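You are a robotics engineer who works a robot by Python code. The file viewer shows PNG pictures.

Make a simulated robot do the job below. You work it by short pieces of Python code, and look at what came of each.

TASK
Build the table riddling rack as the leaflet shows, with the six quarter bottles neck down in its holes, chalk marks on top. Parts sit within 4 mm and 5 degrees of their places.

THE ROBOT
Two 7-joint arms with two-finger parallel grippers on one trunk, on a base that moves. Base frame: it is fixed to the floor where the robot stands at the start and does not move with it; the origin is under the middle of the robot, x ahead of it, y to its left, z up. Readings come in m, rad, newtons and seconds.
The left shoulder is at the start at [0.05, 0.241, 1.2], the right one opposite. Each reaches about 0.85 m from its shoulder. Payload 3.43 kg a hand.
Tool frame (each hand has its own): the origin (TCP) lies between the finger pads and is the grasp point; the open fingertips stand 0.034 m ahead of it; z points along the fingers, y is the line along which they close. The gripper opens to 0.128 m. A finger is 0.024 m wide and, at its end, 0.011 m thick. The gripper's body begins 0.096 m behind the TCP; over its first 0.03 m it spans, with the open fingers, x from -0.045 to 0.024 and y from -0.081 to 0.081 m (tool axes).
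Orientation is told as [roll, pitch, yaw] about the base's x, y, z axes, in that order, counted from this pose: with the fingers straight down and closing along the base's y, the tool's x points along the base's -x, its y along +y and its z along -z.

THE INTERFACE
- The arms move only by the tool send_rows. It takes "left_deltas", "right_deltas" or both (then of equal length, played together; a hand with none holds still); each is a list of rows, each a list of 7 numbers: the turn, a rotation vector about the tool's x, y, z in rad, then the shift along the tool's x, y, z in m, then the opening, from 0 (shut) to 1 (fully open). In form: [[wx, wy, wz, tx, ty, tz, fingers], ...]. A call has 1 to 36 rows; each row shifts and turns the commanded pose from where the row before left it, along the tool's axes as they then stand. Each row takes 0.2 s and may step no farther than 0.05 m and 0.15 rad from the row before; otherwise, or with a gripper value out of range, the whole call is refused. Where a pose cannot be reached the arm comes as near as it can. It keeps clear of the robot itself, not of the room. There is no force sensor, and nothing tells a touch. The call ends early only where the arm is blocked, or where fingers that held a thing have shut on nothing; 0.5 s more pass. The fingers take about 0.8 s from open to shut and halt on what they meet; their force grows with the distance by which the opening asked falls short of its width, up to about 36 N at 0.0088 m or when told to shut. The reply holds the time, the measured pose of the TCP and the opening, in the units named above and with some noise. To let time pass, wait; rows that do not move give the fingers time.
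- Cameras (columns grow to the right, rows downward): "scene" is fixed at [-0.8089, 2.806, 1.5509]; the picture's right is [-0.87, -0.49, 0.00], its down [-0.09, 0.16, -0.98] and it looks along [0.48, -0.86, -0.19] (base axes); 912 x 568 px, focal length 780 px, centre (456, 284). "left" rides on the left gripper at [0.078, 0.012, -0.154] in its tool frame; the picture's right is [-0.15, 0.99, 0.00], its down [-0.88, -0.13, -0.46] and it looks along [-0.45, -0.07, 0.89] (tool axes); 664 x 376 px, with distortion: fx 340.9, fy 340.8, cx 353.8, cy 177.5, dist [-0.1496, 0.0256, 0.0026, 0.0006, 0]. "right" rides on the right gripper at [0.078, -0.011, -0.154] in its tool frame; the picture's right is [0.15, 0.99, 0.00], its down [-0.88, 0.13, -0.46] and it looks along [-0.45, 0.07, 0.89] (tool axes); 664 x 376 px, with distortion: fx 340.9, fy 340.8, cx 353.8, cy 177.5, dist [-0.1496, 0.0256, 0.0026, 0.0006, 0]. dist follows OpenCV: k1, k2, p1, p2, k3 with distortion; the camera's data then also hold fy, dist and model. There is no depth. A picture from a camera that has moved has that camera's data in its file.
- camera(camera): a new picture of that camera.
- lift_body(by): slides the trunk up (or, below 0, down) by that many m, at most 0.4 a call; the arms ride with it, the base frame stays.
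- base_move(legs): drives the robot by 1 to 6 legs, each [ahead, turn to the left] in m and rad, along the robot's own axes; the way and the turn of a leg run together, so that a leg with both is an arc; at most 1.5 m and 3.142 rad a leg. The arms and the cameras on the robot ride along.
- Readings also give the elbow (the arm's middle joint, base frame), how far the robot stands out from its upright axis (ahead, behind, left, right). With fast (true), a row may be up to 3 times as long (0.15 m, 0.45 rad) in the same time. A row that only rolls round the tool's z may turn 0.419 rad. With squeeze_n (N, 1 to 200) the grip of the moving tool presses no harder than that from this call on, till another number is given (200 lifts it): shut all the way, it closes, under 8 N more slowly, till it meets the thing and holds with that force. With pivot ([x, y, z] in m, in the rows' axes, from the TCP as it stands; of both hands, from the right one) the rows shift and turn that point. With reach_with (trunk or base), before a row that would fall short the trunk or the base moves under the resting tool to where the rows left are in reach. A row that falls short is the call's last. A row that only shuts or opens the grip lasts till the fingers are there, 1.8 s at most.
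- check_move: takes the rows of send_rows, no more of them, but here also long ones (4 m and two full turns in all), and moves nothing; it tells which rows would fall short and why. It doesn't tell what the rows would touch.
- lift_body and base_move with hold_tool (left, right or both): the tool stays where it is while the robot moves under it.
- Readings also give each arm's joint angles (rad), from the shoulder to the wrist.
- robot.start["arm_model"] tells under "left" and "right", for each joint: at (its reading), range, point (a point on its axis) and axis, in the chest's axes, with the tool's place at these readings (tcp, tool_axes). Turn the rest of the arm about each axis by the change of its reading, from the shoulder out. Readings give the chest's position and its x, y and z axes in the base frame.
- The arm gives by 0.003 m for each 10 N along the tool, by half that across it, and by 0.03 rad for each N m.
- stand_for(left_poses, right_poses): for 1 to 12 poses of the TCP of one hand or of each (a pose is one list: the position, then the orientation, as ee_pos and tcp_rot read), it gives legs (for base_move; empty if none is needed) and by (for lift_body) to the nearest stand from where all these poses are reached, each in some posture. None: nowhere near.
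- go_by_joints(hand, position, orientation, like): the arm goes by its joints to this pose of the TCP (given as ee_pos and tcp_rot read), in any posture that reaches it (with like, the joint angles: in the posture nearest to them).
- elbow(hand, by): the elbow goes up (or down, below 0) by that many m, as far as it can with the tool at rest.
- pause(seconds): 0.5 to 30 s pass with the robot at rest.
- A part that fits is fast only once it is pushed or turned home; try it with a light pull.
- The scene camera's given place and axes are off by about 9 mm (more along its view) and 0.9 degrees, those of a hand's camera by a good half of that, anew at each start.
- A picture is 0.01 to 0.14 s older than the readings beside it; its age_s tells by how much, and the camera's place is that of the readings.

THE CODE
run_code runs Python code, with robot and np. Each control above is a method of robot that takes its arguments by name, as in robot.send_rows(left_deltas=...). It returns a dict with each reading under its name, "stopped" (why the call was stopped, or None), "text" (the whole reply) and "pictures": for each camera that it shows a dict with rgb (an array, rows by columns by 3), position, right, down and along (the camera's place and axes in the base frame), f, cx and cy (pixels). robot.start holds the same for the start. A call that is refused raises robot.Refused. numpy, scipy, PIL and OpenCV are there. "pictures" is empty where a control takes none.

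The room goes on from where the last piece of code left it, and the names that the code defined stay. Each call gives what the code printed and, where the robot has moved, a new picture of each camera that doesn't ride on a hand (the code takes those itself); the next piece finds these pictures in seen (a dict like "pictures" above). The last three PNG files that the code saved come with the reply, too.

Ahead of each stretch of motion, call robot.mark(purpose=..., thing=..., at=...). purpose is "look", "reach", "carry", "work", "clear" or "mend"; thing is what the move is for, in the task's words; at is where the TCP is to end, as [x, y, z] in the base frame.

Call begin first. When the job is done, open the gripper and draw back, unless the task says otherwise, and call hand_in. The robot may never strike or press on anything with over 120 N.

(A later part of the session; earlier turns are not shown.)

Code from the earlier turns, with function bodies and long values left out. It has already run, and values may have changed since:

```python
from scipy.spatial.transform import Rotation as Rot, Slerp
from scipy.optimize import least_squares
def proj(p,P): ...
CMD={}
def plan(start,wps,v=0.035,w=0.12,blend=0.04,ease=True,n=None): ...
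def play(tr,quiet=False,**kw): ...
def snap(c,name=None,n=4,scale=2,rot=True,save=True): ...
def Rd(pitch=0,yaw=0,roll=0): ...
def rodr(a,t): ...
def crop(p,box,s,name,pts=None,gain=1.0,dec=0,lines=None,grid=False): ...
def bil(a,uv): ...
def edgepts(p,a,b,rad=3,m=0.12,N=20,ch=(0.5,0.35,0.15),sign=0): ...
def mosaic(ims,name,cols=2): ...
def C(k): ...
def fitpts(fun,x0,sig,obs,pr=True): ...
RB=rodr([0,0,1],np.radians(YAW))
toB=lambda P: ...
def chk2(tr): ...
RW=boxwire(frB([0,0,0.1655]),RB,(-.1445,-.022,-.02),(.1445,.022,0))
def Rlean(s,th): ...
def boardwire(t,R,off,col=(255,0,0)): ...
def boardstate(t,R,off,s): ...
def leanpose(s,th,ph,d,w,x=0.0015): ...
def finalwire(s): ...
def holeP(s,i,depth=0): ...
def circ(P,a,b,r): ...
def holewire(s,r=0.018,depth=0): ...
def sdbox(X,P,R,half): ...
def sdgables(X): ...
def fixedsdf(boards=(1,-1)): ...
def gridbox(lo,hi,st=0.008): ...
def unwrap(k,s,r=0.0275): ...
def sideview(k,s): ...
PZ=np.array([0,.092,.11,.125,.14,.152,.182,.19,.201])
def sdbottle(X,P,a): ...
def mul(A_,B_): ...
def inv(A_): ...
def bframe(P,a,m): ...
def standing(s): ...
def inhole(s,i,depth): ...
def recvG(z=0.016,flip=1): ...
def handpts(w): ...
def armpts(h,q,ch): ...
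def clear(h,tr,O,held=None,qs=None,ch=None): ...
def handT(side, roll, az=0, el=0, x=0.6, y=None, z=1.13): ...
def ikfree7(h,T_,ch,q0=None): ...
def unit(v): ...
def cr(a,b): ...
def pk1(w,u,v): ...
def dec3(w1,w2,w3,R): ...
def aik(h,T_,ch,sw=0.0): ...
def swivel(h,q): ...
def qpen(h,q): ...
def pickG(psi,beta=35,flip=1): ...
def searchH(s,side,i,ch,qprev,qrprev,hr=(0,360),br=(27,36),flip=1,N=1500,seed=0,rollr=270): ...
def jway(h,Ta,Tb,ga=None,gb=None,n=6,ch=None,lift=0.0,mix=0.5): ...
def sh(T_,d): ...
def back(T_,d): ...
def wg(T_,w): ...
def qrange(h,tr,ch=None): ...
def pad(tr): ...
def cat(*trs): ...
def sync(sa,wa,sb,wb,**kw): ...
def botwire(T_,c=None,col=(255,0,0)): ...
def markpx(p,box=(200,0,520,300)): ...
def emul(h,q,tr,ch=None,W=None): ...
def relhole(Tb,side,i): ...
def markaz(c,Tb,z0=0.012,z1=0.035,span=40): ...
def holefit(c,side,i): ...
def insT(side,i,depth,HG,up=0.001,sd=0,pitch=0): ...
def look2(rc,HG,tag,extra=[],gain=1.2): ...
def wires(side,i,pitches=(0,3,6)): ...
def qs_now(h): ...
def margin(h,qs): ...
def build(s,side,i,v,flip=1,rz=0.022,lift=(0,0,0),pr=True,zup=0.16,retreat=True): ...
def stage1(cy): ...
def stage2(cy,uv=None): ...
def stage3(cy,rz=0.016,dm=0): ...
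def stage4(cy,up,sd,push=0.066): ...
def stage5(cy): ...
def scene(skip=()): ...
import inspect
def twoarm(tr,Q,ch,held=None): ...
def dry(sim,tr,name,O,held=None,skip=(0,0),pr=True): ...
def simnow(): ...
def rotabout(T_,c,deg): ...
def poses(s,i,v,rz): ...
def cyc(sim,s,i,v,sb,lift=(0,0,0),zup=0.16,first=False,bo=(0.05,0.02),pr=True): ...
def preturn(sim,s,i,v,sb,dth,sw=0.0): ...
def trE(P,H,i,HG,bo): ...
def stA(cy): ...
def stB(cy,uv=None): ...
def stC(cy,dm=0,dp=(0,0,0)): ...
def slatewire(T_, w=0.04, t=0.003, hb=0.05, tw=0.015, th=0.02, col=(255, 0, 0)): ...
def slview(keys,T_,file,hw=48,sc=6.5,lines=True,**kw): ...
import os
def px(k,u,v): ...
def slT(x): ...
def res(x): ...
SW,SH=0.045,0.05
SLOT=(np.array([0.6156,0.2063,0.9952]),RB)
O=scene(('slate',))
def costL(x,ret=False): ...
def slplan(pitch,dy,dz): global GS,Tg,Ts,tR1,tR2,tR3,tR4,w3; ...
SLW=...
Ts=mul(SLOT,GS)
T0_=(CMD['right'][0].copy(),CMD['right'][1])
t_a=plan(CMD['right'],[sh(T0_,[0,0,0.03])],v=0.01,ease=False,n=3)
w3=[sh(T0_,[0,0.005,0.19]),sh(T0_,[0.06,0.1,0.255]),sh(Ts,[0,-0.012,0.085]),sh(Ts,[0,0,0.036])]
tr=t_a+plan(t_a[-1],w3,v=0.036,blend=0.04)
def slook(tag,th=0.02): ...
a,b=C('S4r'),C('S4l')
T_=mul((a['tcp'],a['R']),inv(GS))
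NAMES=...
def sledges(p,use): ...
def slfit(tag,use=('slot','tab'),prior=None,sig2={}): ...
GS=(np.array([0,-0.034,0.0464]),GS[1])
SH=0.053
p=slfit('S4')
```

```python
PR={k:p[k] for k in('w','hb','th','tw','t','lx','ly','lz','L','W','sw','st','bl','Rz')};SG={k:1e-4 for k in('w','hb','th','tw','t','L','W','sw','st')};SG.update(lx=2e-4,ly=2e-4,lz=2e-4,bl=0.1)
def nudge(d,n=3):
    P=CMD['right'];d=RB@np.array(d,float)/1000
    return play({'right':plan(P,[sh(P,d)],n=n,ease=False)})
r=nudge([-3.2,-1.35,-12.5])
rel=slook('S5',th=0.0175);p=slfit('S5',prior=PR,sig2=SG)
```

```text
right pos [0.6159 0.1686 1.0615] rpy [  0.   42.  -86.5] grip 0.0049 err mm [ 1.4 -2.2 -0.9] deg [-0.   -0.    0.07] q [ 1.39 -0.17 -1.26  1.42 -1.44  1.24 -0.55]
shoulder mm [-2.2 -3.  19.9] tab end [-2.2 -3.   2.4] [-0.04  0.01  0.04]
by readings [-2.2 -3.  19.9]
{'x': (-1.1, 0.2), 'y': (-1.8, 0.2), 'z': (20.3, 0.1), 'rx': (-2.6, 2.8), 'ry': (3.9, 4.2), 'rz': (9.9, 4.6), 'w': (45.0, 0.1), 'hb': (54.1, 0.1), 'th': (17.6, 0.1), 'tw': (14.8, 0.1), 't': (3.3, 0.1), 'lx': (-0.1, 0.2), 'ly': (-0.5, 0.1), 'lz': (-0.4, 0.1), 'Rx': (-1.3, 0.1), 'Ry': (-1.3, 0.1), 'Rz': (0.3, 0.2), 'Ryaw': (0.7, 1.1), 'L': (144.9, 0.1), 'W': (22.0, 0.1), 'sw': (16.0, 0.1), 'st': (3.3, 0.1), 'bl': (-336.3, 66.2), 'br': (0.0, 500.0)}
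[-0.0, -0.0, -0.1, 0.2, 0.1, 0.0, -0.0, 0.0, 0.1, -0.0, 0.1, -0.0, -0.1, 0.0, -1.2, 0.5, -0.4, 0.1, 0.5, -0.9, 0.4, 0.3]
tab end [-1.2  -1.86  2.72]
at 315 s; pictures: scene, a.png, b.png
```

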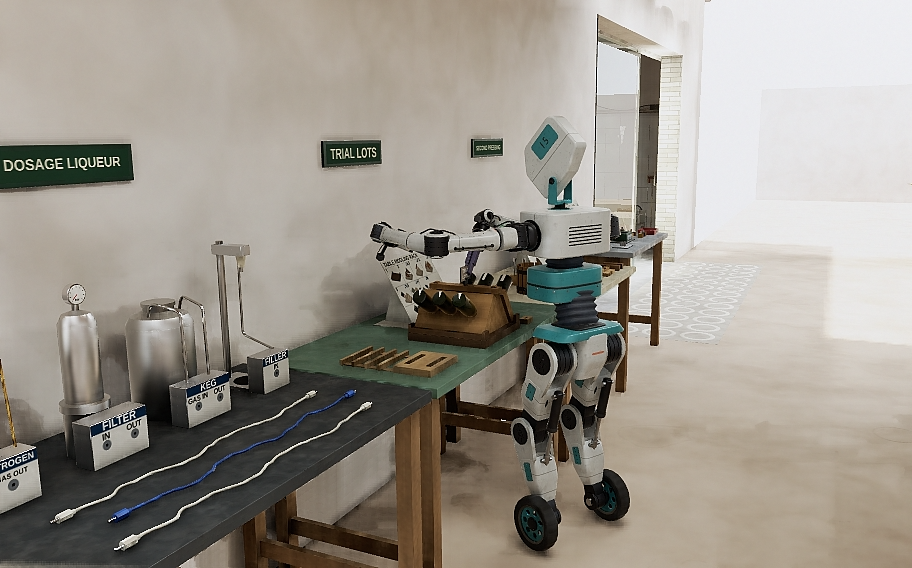

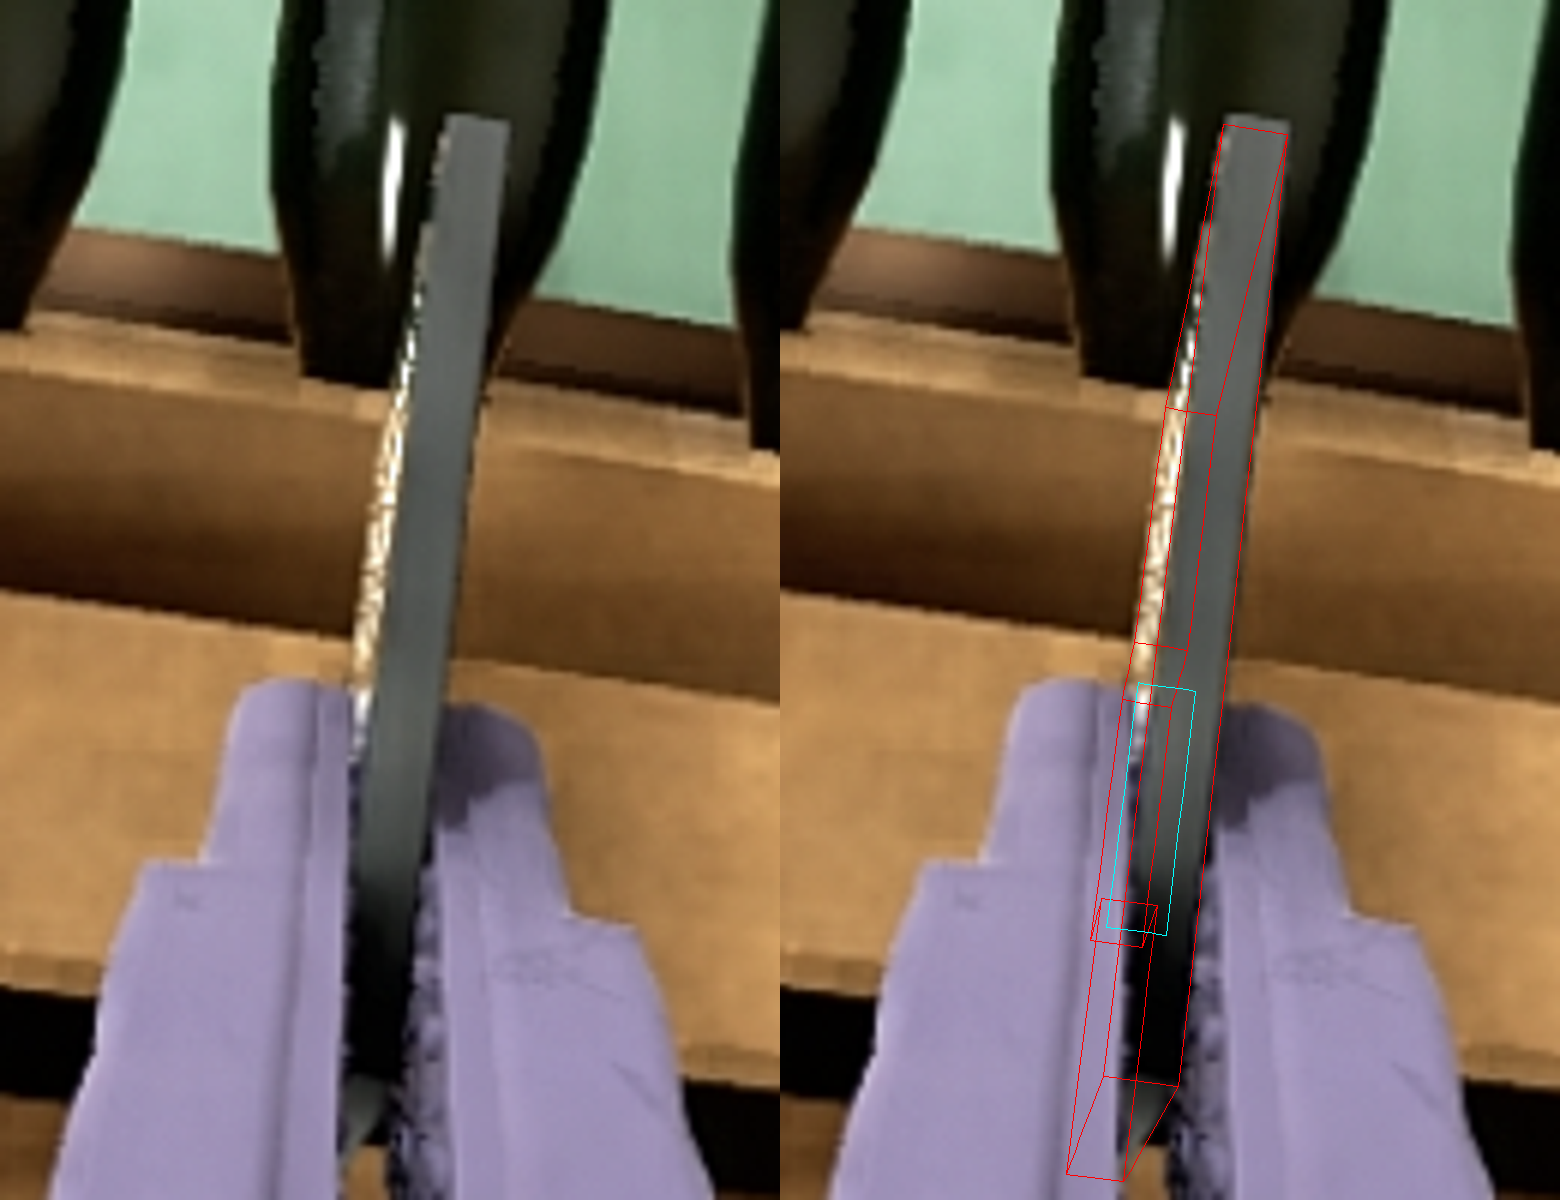

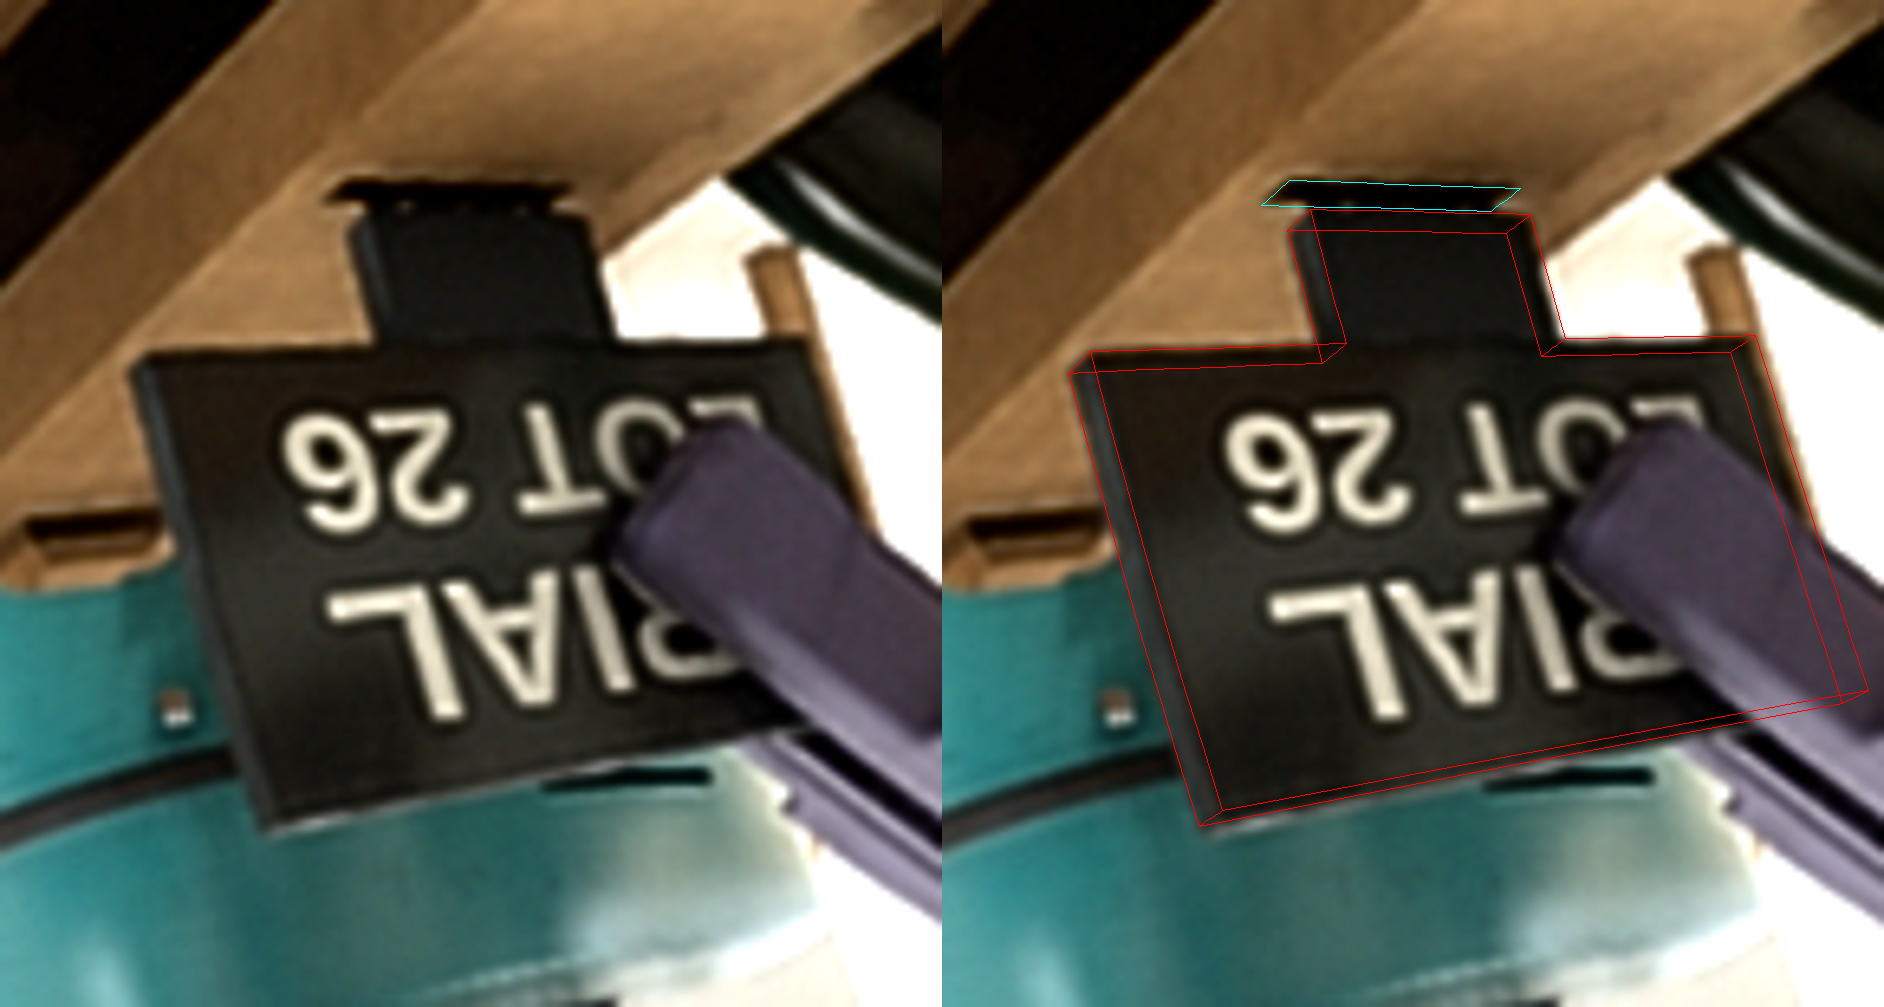

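```python
r=nudge([0.9,1.3,-1.0],n=2)
def sm(tag):
    snap('right',tag+'r',save=False);snap('left',tag+'l',save=False);return slfit(tag,use=('slot',),prior=PR,sig2=SG)
p=sm('S6')
```

```text
right pos [0.6158 0.1716 1.0605] rpy [ -0.1  42.  -86.5] grip 0.0049 err mm [ 0.4 -0.6 -0.9] deg [-0.01  0.08  0.14] q [ 1.39 -0.18 -1.26  1.41 -1.44  1.24 -0.55]
by readings [-2.  -0.8 19. ]
{'x': (-0.4, 0.2), 'y': (-1.1, 0.2), 'z': (20.8, 0.2), 'rx': (-15.4, 3.1), 'ry': (-0.9, 3.9), 'rz': (25.1, 4.5), 'w': (45.3, 0.1), 'hb': (54.1, 0.1), 'th': (17.5, 0.1), 'tw': (14.8, 0.1), 't': (3.3, 0.1), 'lx': (-0.0, 0.2), 'ly': (-0.6, 0.1), 'lz': (-0.4, 0.1), 'Rx': (-1.1, 0.1), 'Ry': (-0.6, 0.1), 'Rz': (-0.5, 0.2), 'Ryaw': (1.0, 1.1), 'L': (144.9, 0.1), 'W': (22.0, 0.1), 'sw': (16.0, 0.1), 'st': (3.3, 0.1), 'bl': (-307.1, 71.4), 'br': (0.0, 500.0)}
[-0.0, -0.1, -0.0, 0.1, 0.0, -0.0, -0.1, 0.2, 0.1, 0.1, 0.1, -0.0, -0.0, 0.0, 0.1, -0.0, -0.4, -0.1, 0.7]
tab end [-0.39 -1.41  3.27]
at 315 s; pictures: scene
```

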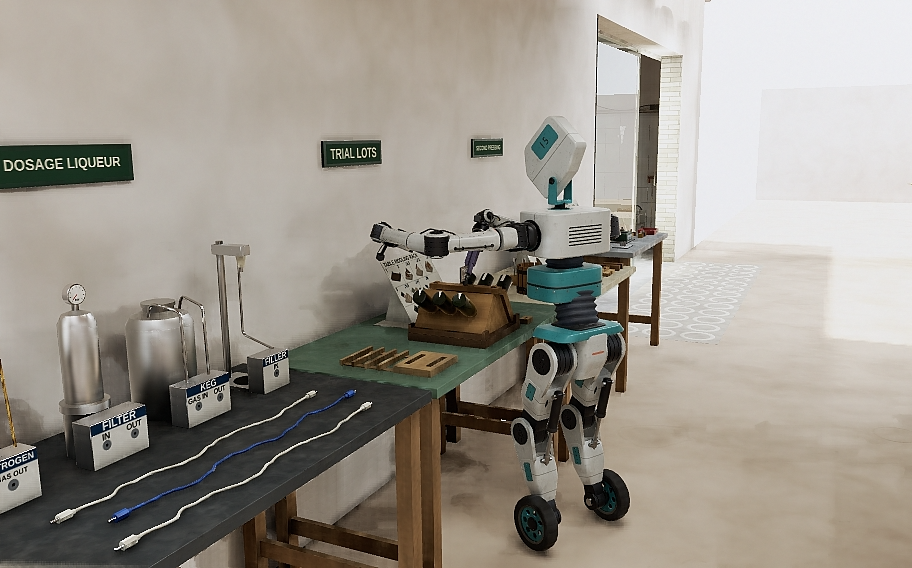

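```python
def track(tag,x0):
    # photometric fit of the slate's shift since S4: lettering in the left picture, rack in the right one
    l0,l1,r0,r1=C('S4l'),C(tag+'l'),C('S4r'),C(tag+'r');o4=np.array([3.2,1.3,33.4])/1000
    from scipy.ndimage import gaussian_filter as gf
    g=lambda c:gf(c['rgb'].astype(float)@[.5,.35,.15],1.0)
    Y,Z_=np.meshgrid(np.linspace(-.002,.036,40),np.linspace(.006,.048,40));Xs=np.c_[np.full(Y.size,.003),Y.ravel(),Z_.ravel()]
    Xr=np.array([[s*x,y,0] for s in(1,-1) for x in np.linspace(.105,.149,45) for y in np.linspace(-.02,.026,40)])
    W_=lambda X:SLOT[0]+X@RB.T;nz=lambda v:(v-v.mean())/v.std()
    a0,b0=nz(bil(g(l0),proj(l0,W_(Xs+o4)))),nz(bil(g(r0),proj(r0,W_(Xr+[-.001,-.0002,.0007]))));g1,g2=g(l1),g(r1)
    def res(v):
        d=v[:3]/1000;Rm=Rot.from_rotvec(v[3:]/1000).as_matrix()
        return np.r_[nz(bil(g1,proj(l0,W_(Xs@Rm.T+d))))-a0,nz(bil(g2,proj(r0,W_((Xr-d)@Rm+o4+[-.001,-.0002,.0007]))))-b0,v[3:]*0.1]
    s=least_squares(res,np.r_[x0,0,0,0],diff_step=None,loss='soft_l1',f_scale=.3);v=s.x
    print('shoulder',v[:3].round(2),'rot mrad',v[3:].round(1),'rms',s.fun.std().round(3),'tab end',(v[:3]+Rot.from_rotvec(v[3:]/1000).apply([0,0,-17.5])).round(2));return v
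v=track('S5',[-1.1,-1.8,20.3]);v=track('S6',[-.5,-.5,19.5])
```

```text
shoulder [-1.32 -1.6  20.32] rot mrad [-0.4 -0.3 -0.4] rms 0.187 tab end [-1.31 -1.61  2.82]
shoulder [-0.96 -0.1  20.32] rot mrad [-0.6  1.6  1.4] rms 0.175 tab end [-0.99 -0.11  2.82]
at 315 s; pictures: none, as the robot has not moved
```

```python
P=CMD['right'];tr=[list(sh(P,RB@np.array(d)/1000))+[0] for d in([0.8,0.1,-1],[0.8,0.1,-2.5],[0.8,0.1,-4],[0.8,0.1,-6])]
r=play({'right':tr})
rel=slook('S7',th=0.0175);v=track('S7',rel[0]*1000+[1,.7,.4])
```

```text
right pos [0.6183 0.1722 1.0573] rpy [  0.1  42.1 -86.5] grip 0.0049 err mm [ 2.1 -0.1  1.9] deg [ 0.11 -0.04 -0.03] q [ 1.38 -0.18 -1.26  1.41 -1.44  1.23 -0.56]
shoulder mm [-0.2 -0.2 16.3] tab end [-0.2 -0.2 -1.2] [ 0.12 -0.02 -0.  ]
shoulder [ 0.81  1.04 16.74] rot mrad [1.2 3.1 1.5] rms 0.18 tab end [ 0.76  1.07 -0.76]
at 316 s; pictures: scene, a.png, b.png
```

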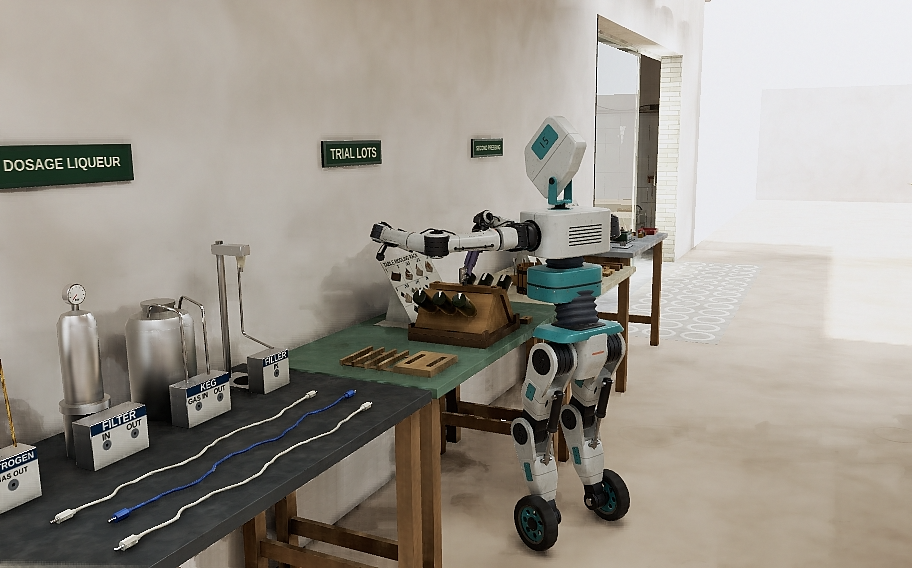

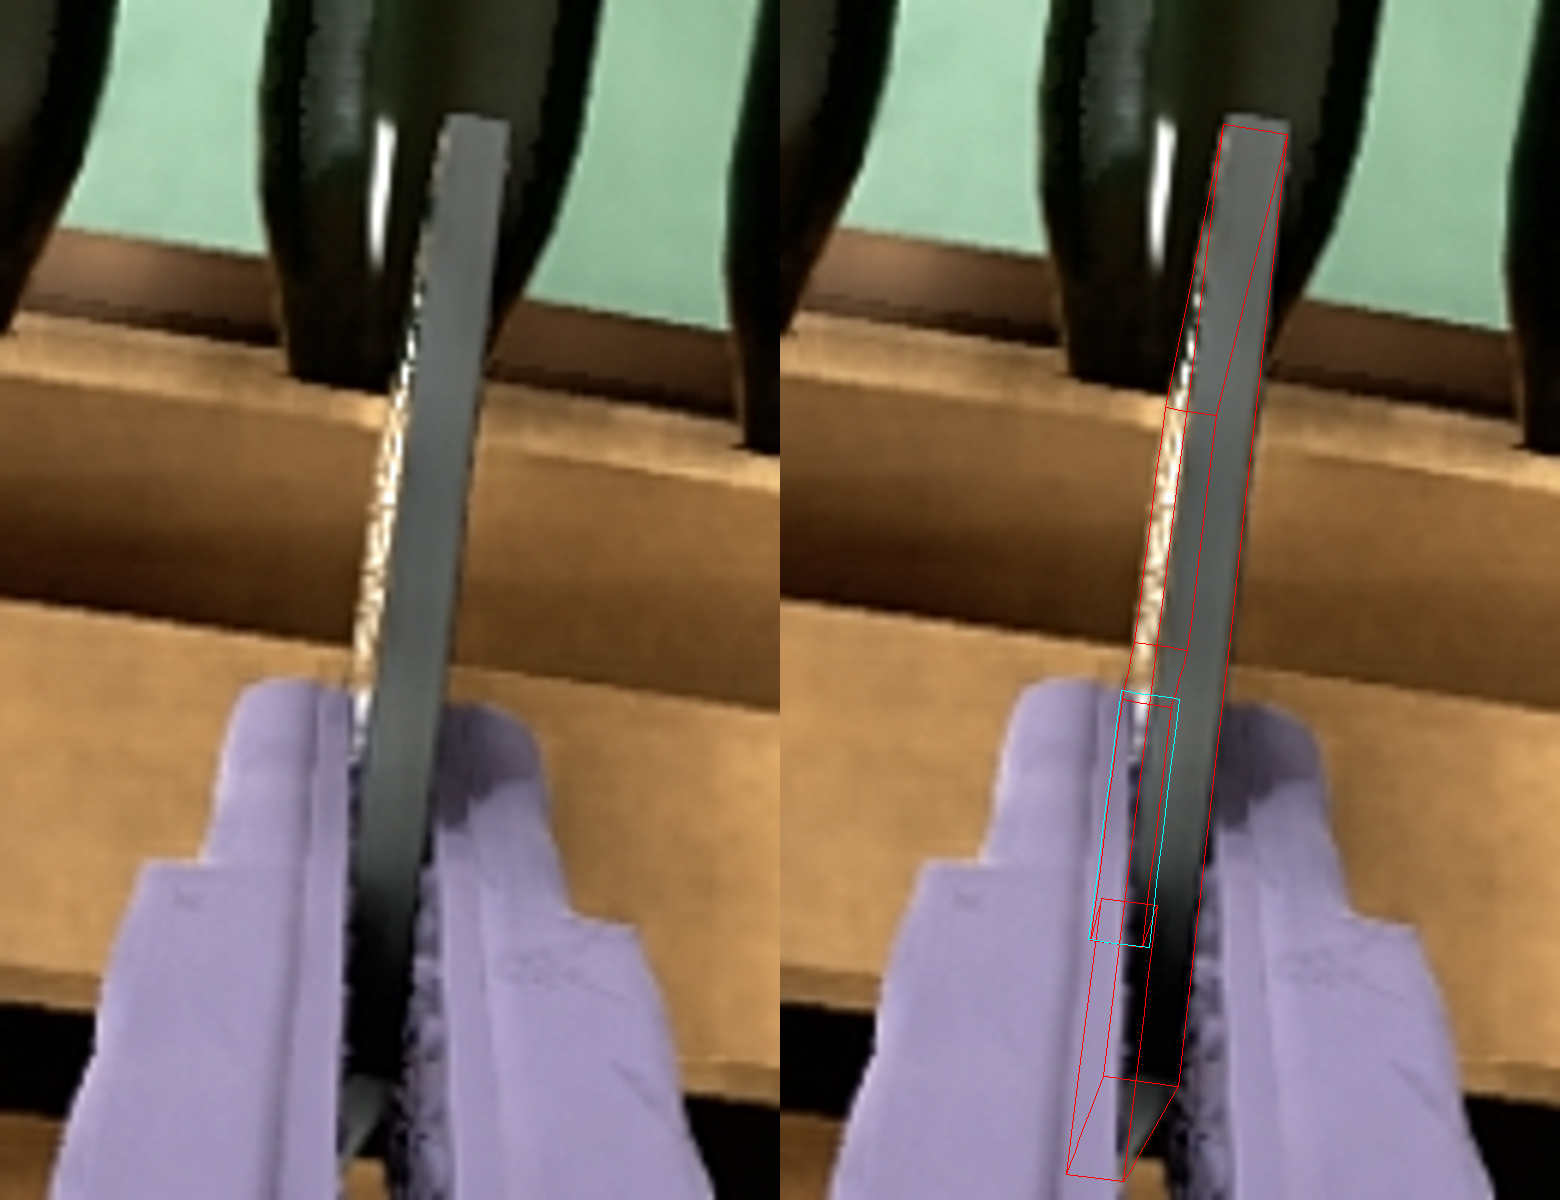

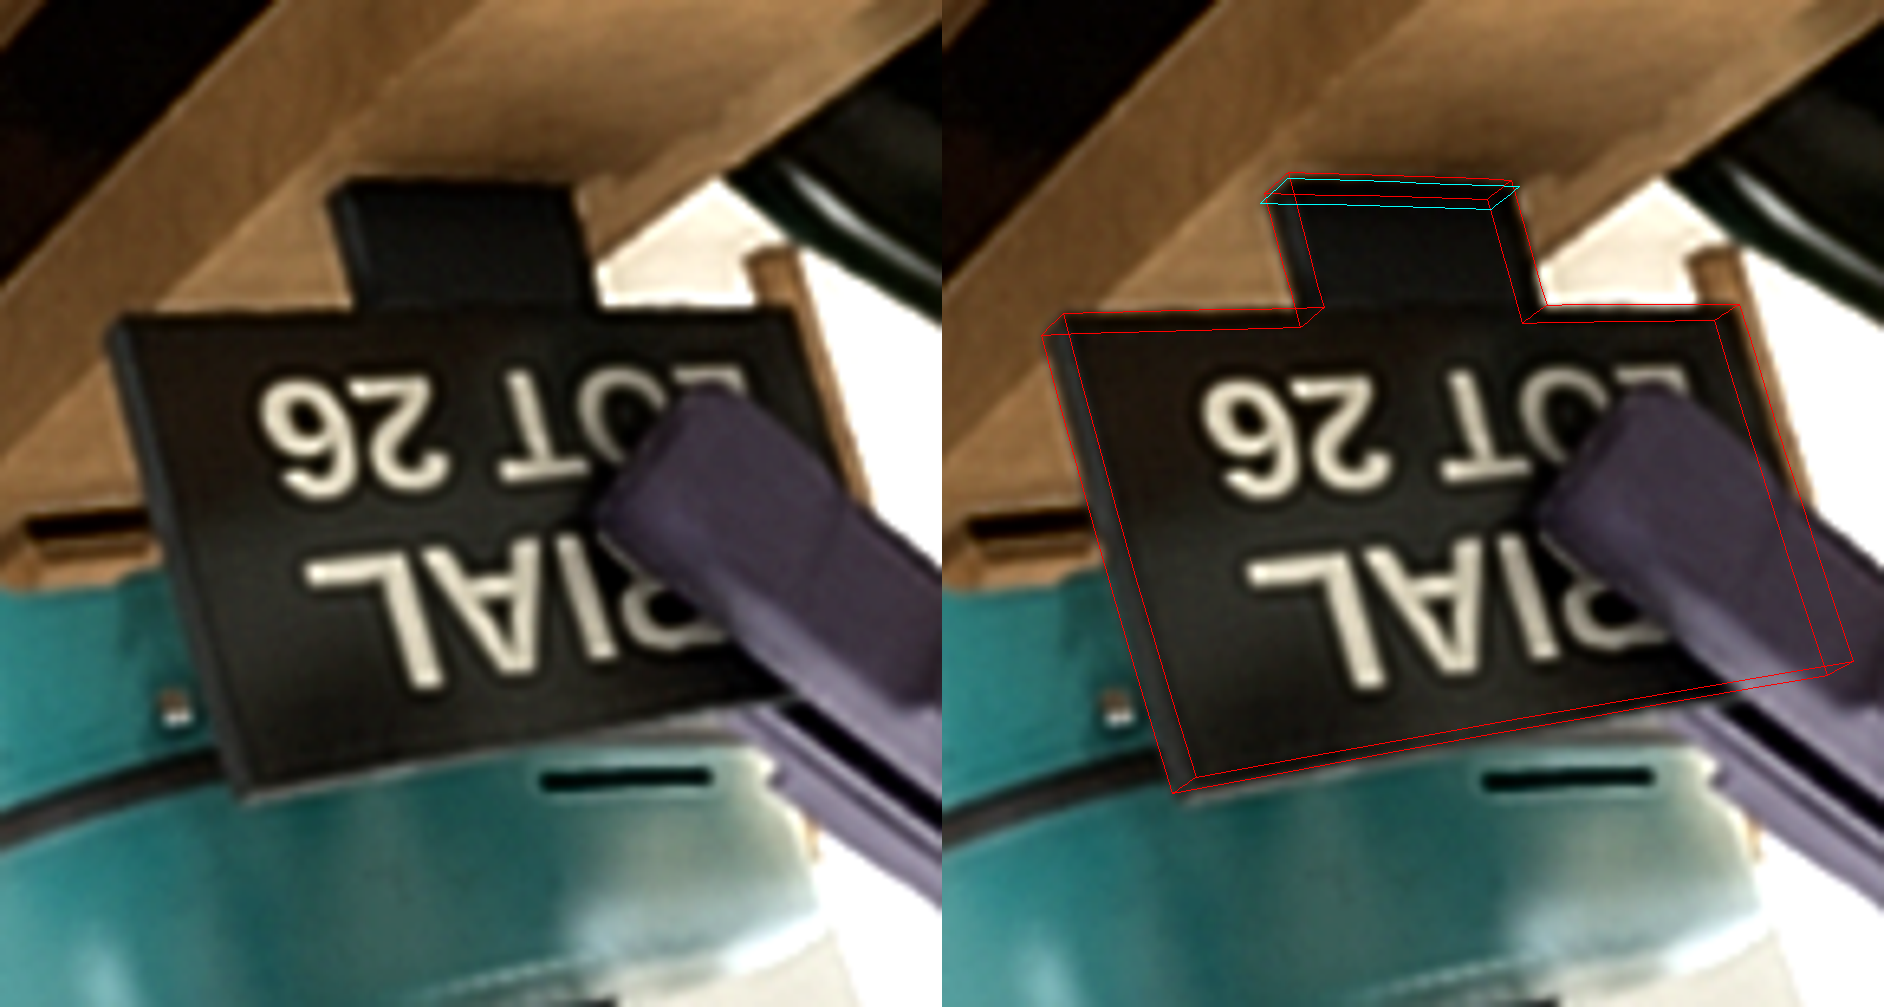

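```python
P=CMD['right'];tr=[list(sh(P,RB@np.array(d)/1000))+[0] for d in([-0.6,-0.8,0],[-1.0,-1.4,-0.5],[-1.0,-1.4,-2])]
r=play({'right':tr})
rel=slook('S8',th=0.0175);v=track('S8',rel[0]*1000+[1,.7,.4]);os.remove('a.png')
```

```text
right pos [0.6166 0.1719 1.0537] rpy [ -0.1  42.  -86.6] grip 0.0049 err mm [1.4 1.  0.3] deg [-0.01  0.08  0.03] q [ 1.38 -0.17 -1.27  1.41 -1.44  1.23 -0.56]
shoulder mm [-0.8 -1.3 11.8] tab end [-0.9 -1.3 -5.7] [-0.02  0.09 -0.02]
shoulder [ 0.04 -0.43 12.52] rot mrad [ 1.3  2.2 -0.7] rms 0.201 tab end [-0.   -0.41 -4.98]
at 318 s; pictures: scene, b.png
```

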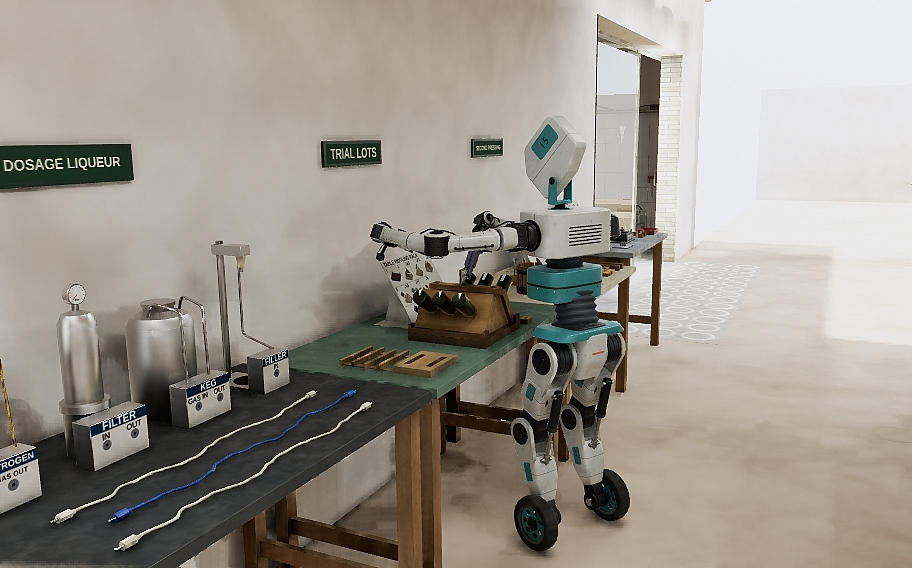

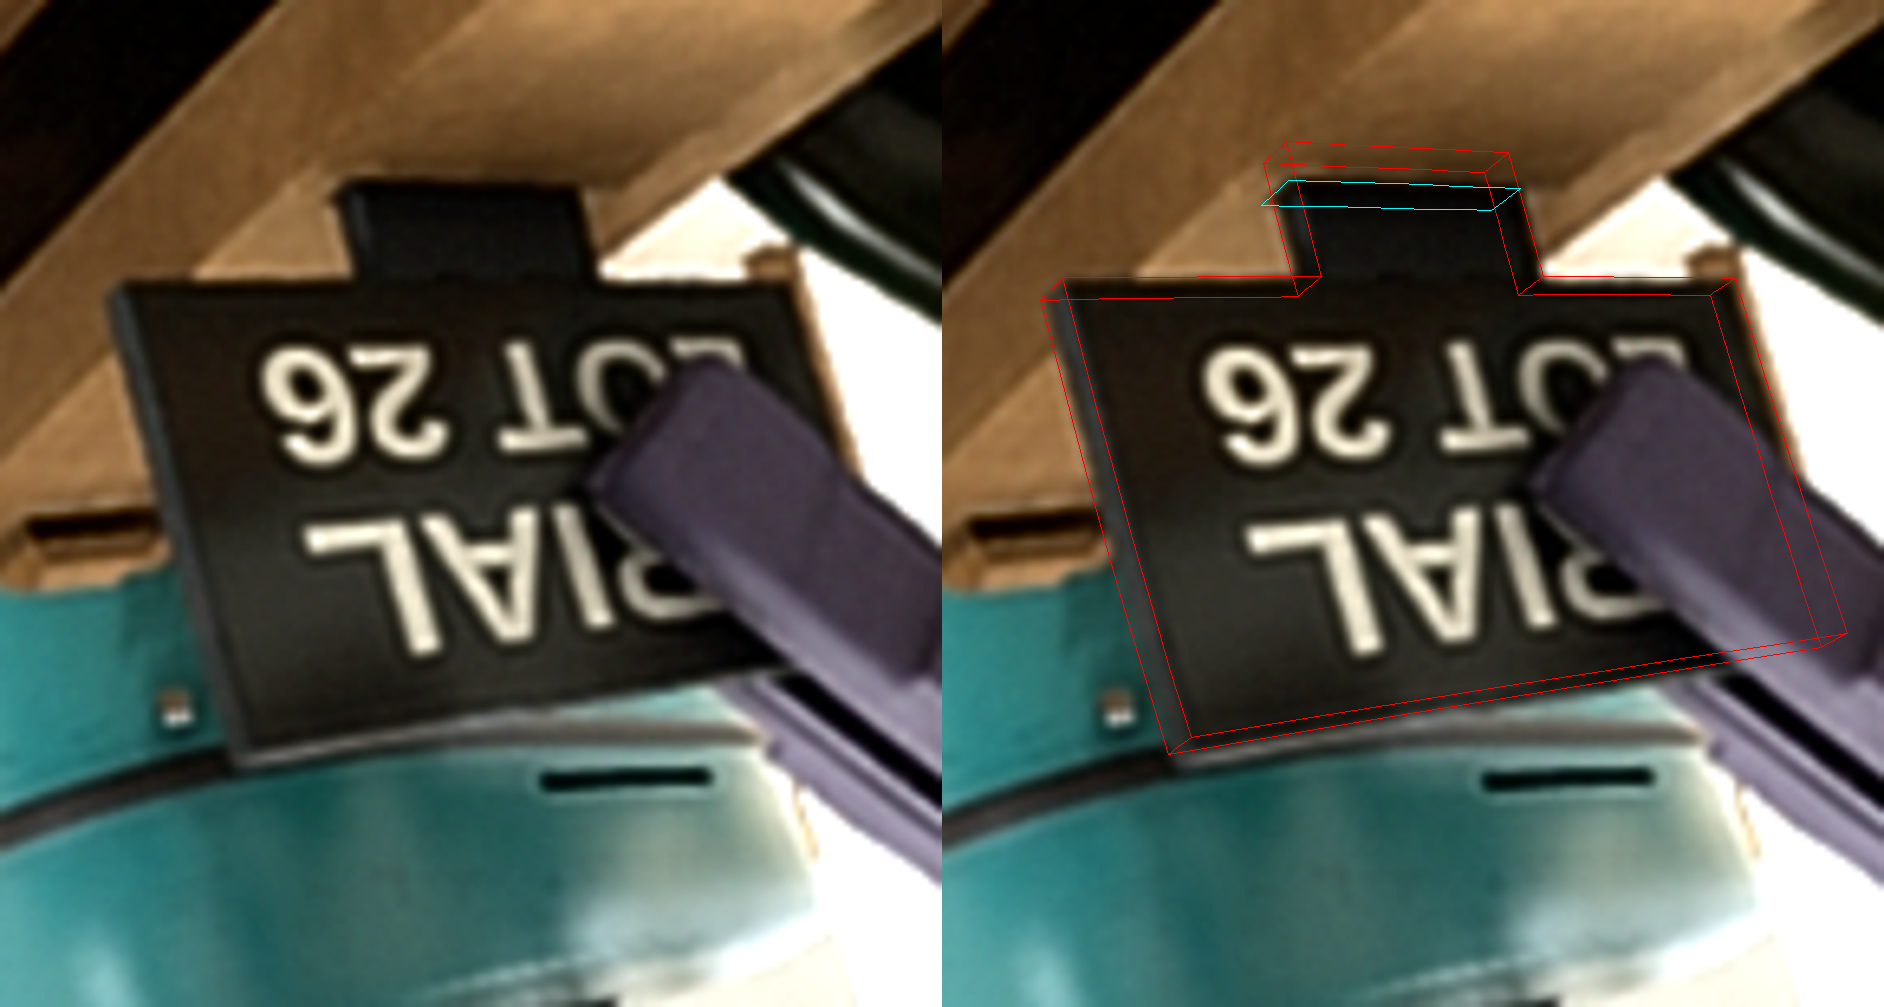

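```python
robot.mark(purpose='work',thing='slate',at=[float(x) for x in mul(SLOT,GS)[0]])
P=CMD['right'];tr=[list(sh(P,RB@np.array(d)/1000))+[0] for d in([0.2,0.3,-3],[0.4,0.5,-7],[0.4,0.6,-11],[0.4,0.6,-14],[0.4,0.6,-15.8])]
r=play({'right':tr})
rel=slook('S9',th=0.0175);v=track('S9',rel[0]*1000+[1,.7,.4])
```

```text
right pos [0.6164 0.1714 1.0413] rpy [  0.2  42.4 -86.4] grip 0.0049 err mm [ 0.8 -0.1  3.7] deg [ 0.41 -0.14 -0.03] q [ 1.35 -0.16 -1.29  1.42 -1.46  1.21 -0.57]
shoulder mm [-1.2  0.1 -0.2] tab end [ -1.2   0.2 -17.7] [ 0.43 -0.09  0.07]
shoulder [0.41 0.21 0.2 ] rot mrad [1.  3.9 2.3] rms 0.241 tab end [  0.34   0.22 -17.3 ]
at 319 s; pictures: scene, a.png, b.png
```

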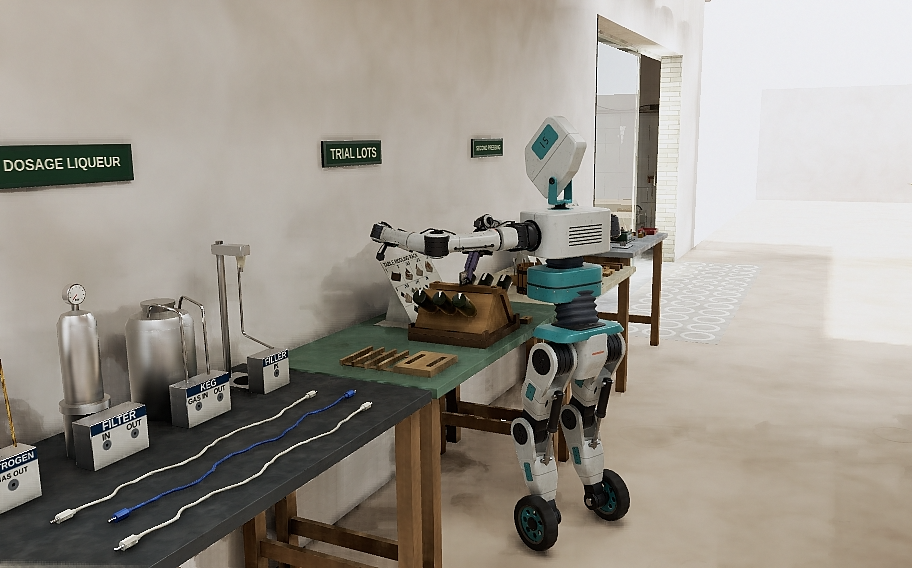

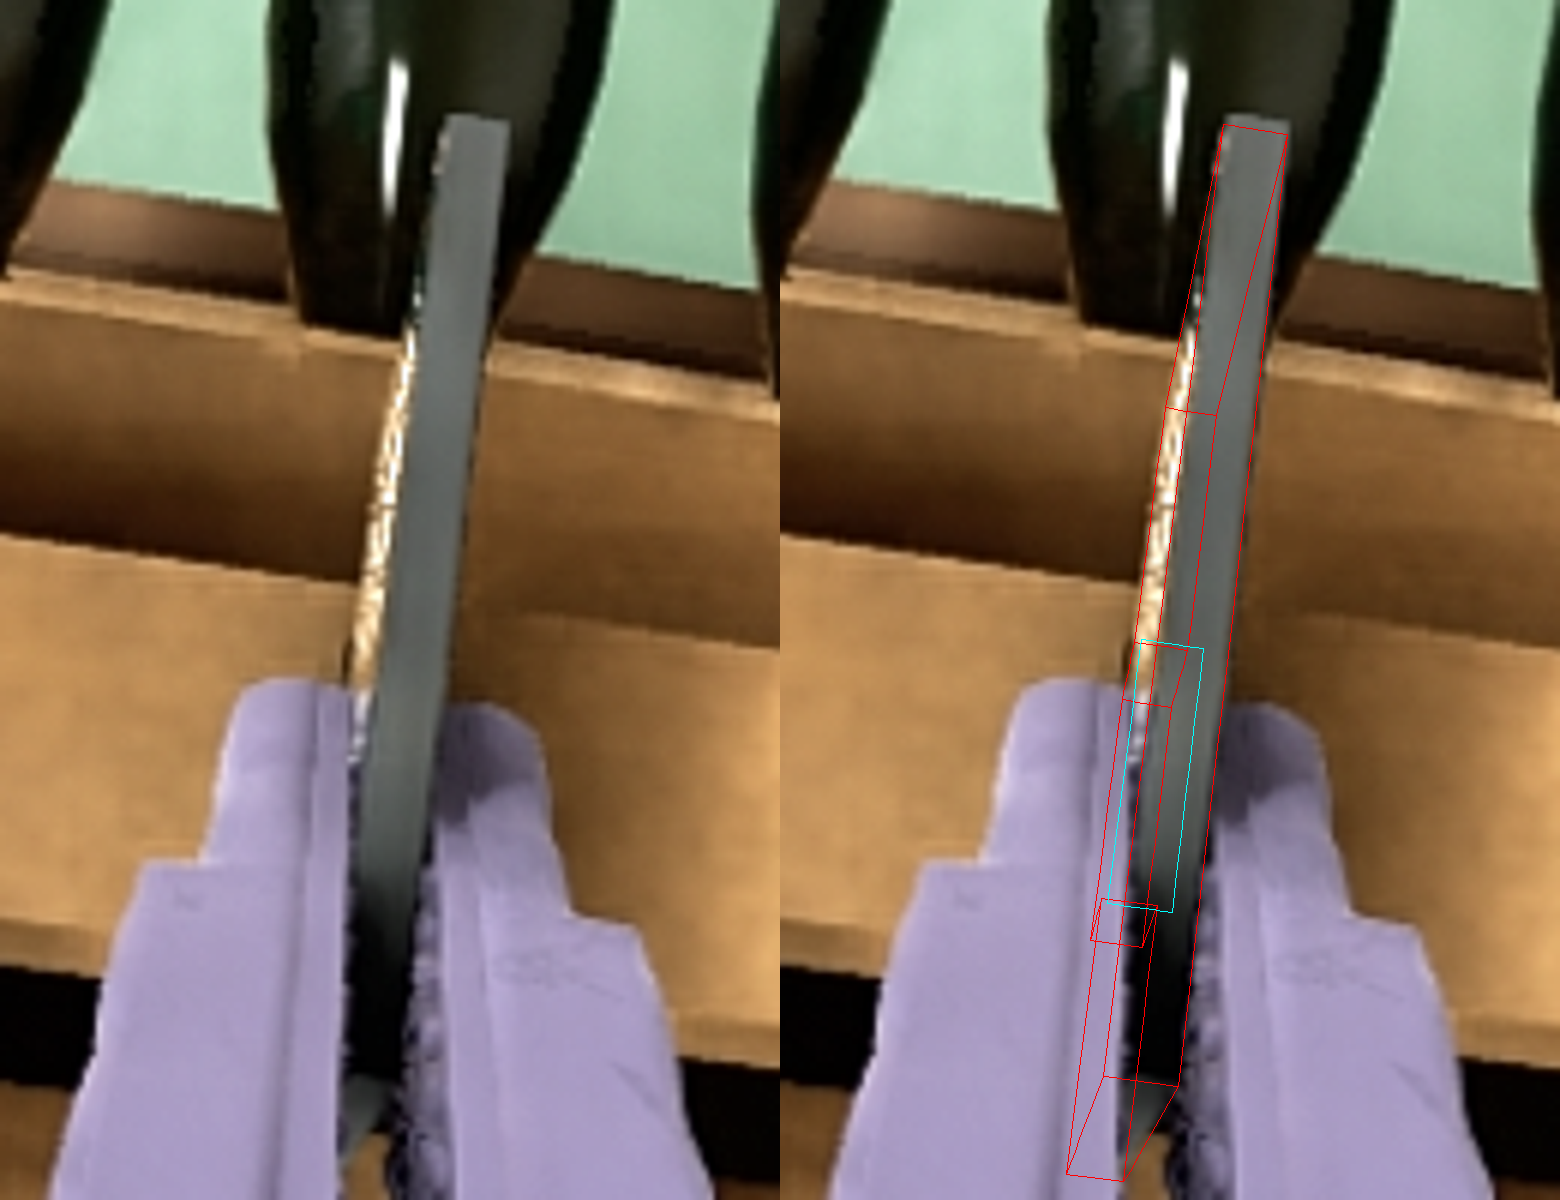

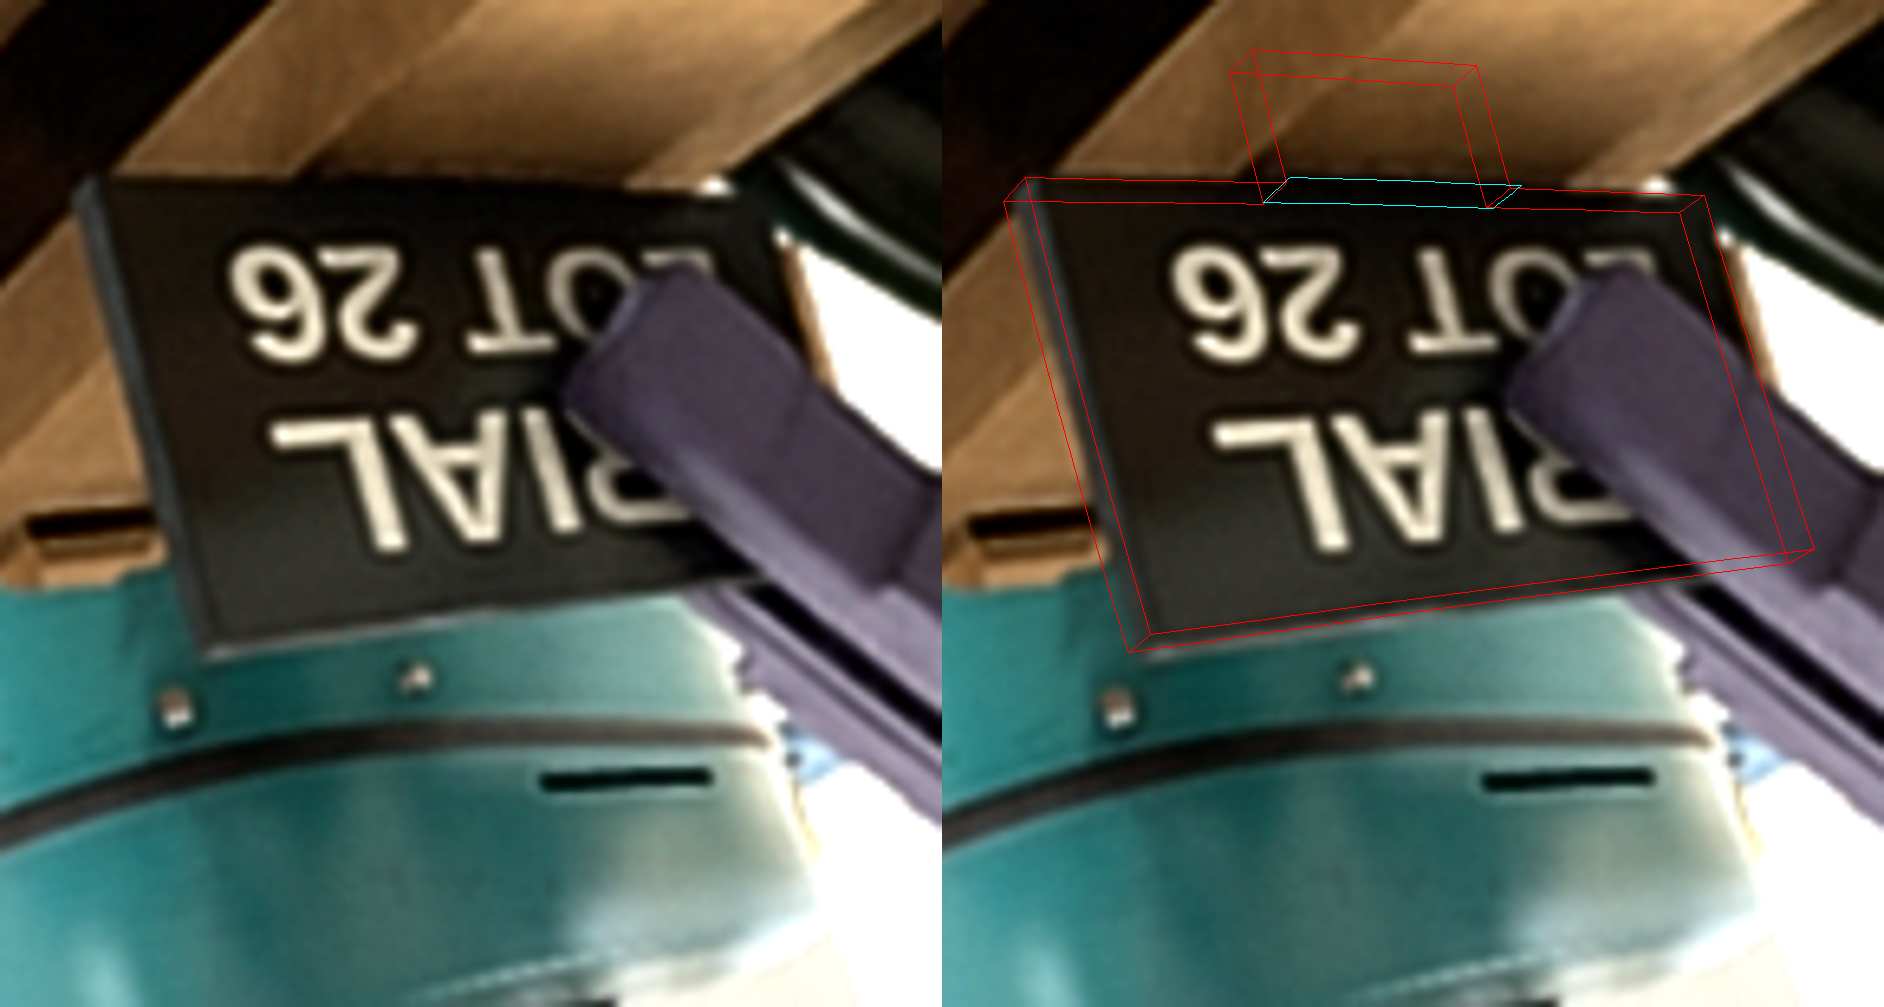

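```python
P=CMD['right'];t0=[[P[0]+[0,0,0.002],P[1],0.02/.128],[P[0]+[0,0,0.003],P[1],0.04/.128],[P[0]+[0,0,0.003],P[1],0.04/.128]]
TF=(np.array([0.625,-0.03,1.25]),Rd(-48,-86.5))
t1=plan(t0[-1],[wg(sh(t0[-1],[0,-0.04,0.06]),0.07),wg(TF,0.128)],v=0.035,blend=0.03)
PL=CMD['left'];tl=plan(PL,[wg(sh(PL,[0.0,0.03,0.08]),0.128)],n=len(t1))
sim=simnow();dry(sim,{'right':t0+t1,'left':[list(PL)]*3+tl},'clear',O,skip=(0,6))
if chk2({'right':t0+t1,'left':[list(PL)]*3+tl}):
    robot.mark(purpose='clear',thing='slate',at=[float(x) for x in TF[0]])
    r=play({'right':t0})
    if r['right_grip_width']>0.025:
        r=play({'right':t1,'left':tl})
        snap('right','ZR',n=6,save=False);snap('left','ZL',n=6,save=False)
        for k in('ZR','ZL'):
            c=C(k);crop(c,(0,0,664,376),2.9,k+'.png',gain=1.2,dec=10 if k=='ZL' else 0)
```

```text
clear 14 rows; two-arm (0.089, 'hh', 0)
Traceback (most recent call last):
  File "code67", line 46, in clear
    upd('hand',np.array([P[0]+handpts(max(P[2]*.128,.054 if held is not None else 0))@P[1].T for P in tr]))
    ~~~^^^^^^^^^^^^^^^^^^^^^^^^^^^^^^^^^^^^^^^^^^^^^^^^^^^^^^^^^^^^^^^^^^^^^^^^^^^^^^^^^^^^^^^^^^^^^^^^^^^^
  File "code67", line 44, in upd
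    d=f(X).min(-1)-rad;i=int(d.argmin())
      ~^^^
  File "code67", line 32, in <lambda>
    if s not in skip: O['bottle'+s]=lambda X,T_=T_:sdbottle(X,T_[0],T_[1][:,2])
                                                   ~~~~~~~~^^^^^^^^^^^^^^^^^^^^
  File "code67", line 5, in sdbottle
    v=X-P;z=v@a;rr=np.sqrt(np.maximum((v*v).sum(-1)-z*z,0));dr=rr-np.interp(z,PZ,PR);dz=np.maximum(-z,z-.201)
                                                                  ~~~~~~~~~^^^^^^^^^
ValueError: object of too small depth for desired array
at 319 s; pictures: none, as the robot has not moved
```

```python
PRI=PR;PR=np.interp(PZ,[0,.095,.15,.201],[.0275,.0275,.017,.015]);print(PZ,PR)
sim=simnow();dry(sim,{'right':t0+t1,'left':[list(PL)]*3+tl},'clear',O,skip=(0,6))
if chk2({'right':t0+t1,'left':[list(PL)]*3+tl}):
    robot.mark(purpose='clear',thing='slate',at=[float(x) for x in TF[0]])
    r=play({'right':t0})
    if r['right_grip_width']>0.025:
        r=play({'right':t1,'left':tl})
        snap('right','ZR',n=6,save=False);snap('left','ZL',n=6,save=False)
        for k in('ZR','ZL'):
            c=C(k);crop(c,(0,0,664,376),2.9,k+'.png',gain=1.2,dec=10 if k=='ZL' else 0)
```

```text
[0.    0.092 0.11  0.125 0.14  0.152 0.182 0.19  0.201] [0.0275 0.0275 0.0246 0.0218 0.0189 0.0169 0.0157 0.0154 0.015 ]
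clear 14 rows; two-arm (0.089, 'hh', 0)
    l [ 1.53  1.44 -1.21  1.25 -0.49  1.59  1.66] marg 0.41 q6 1.41 dq 0.02  {'hand': (0.087, 'ridge', 0), 'arm': (0.138, 'bottleF', 0)}
    r [ 1.61  0.17 -0.89  1.31 -1.07  1.66 -0.7 ] marg 0.24 q6 1.21 dq 0.05  {'hand': (0.101, 'ridge', 0), 'arm': (0.217, 'bottleC', 0)}
14 every row is in reach
right pos [0.616  0.171  1.0401] rpy [ -0.1  41.8 -86.6] grip 0.0404 err mm [ 0.4 -0.5 -0.5] deg [-0.24  0.07  0.03] q [ 1.36 -0.17 -1.29  1.41 -1.46  1.22 -0.56]
right pos [ 0.6254 -0.029   1.2526] rpy [  0.3  47.8 -86.4] grip 0.1279 err mm [0.4 1.  2.6] deg [-0.15 -0.2  -0.11] q [ 1.62  0.17 -0.89  1.31 -1.07  1.66 -0.7 ]
left pos [0.8151 0.2561 1.2055] rpy [  28.   -65.3 -127.6] grip 0.127 err mm [1.5 1.  1.6] deg [0.29 0.28 0.24] q [ 1.58  1.44 -1.26  1.24 -0.5   1.6   1.67]
at 322 s; pictures: scene, ZR.png, ZL.png
```

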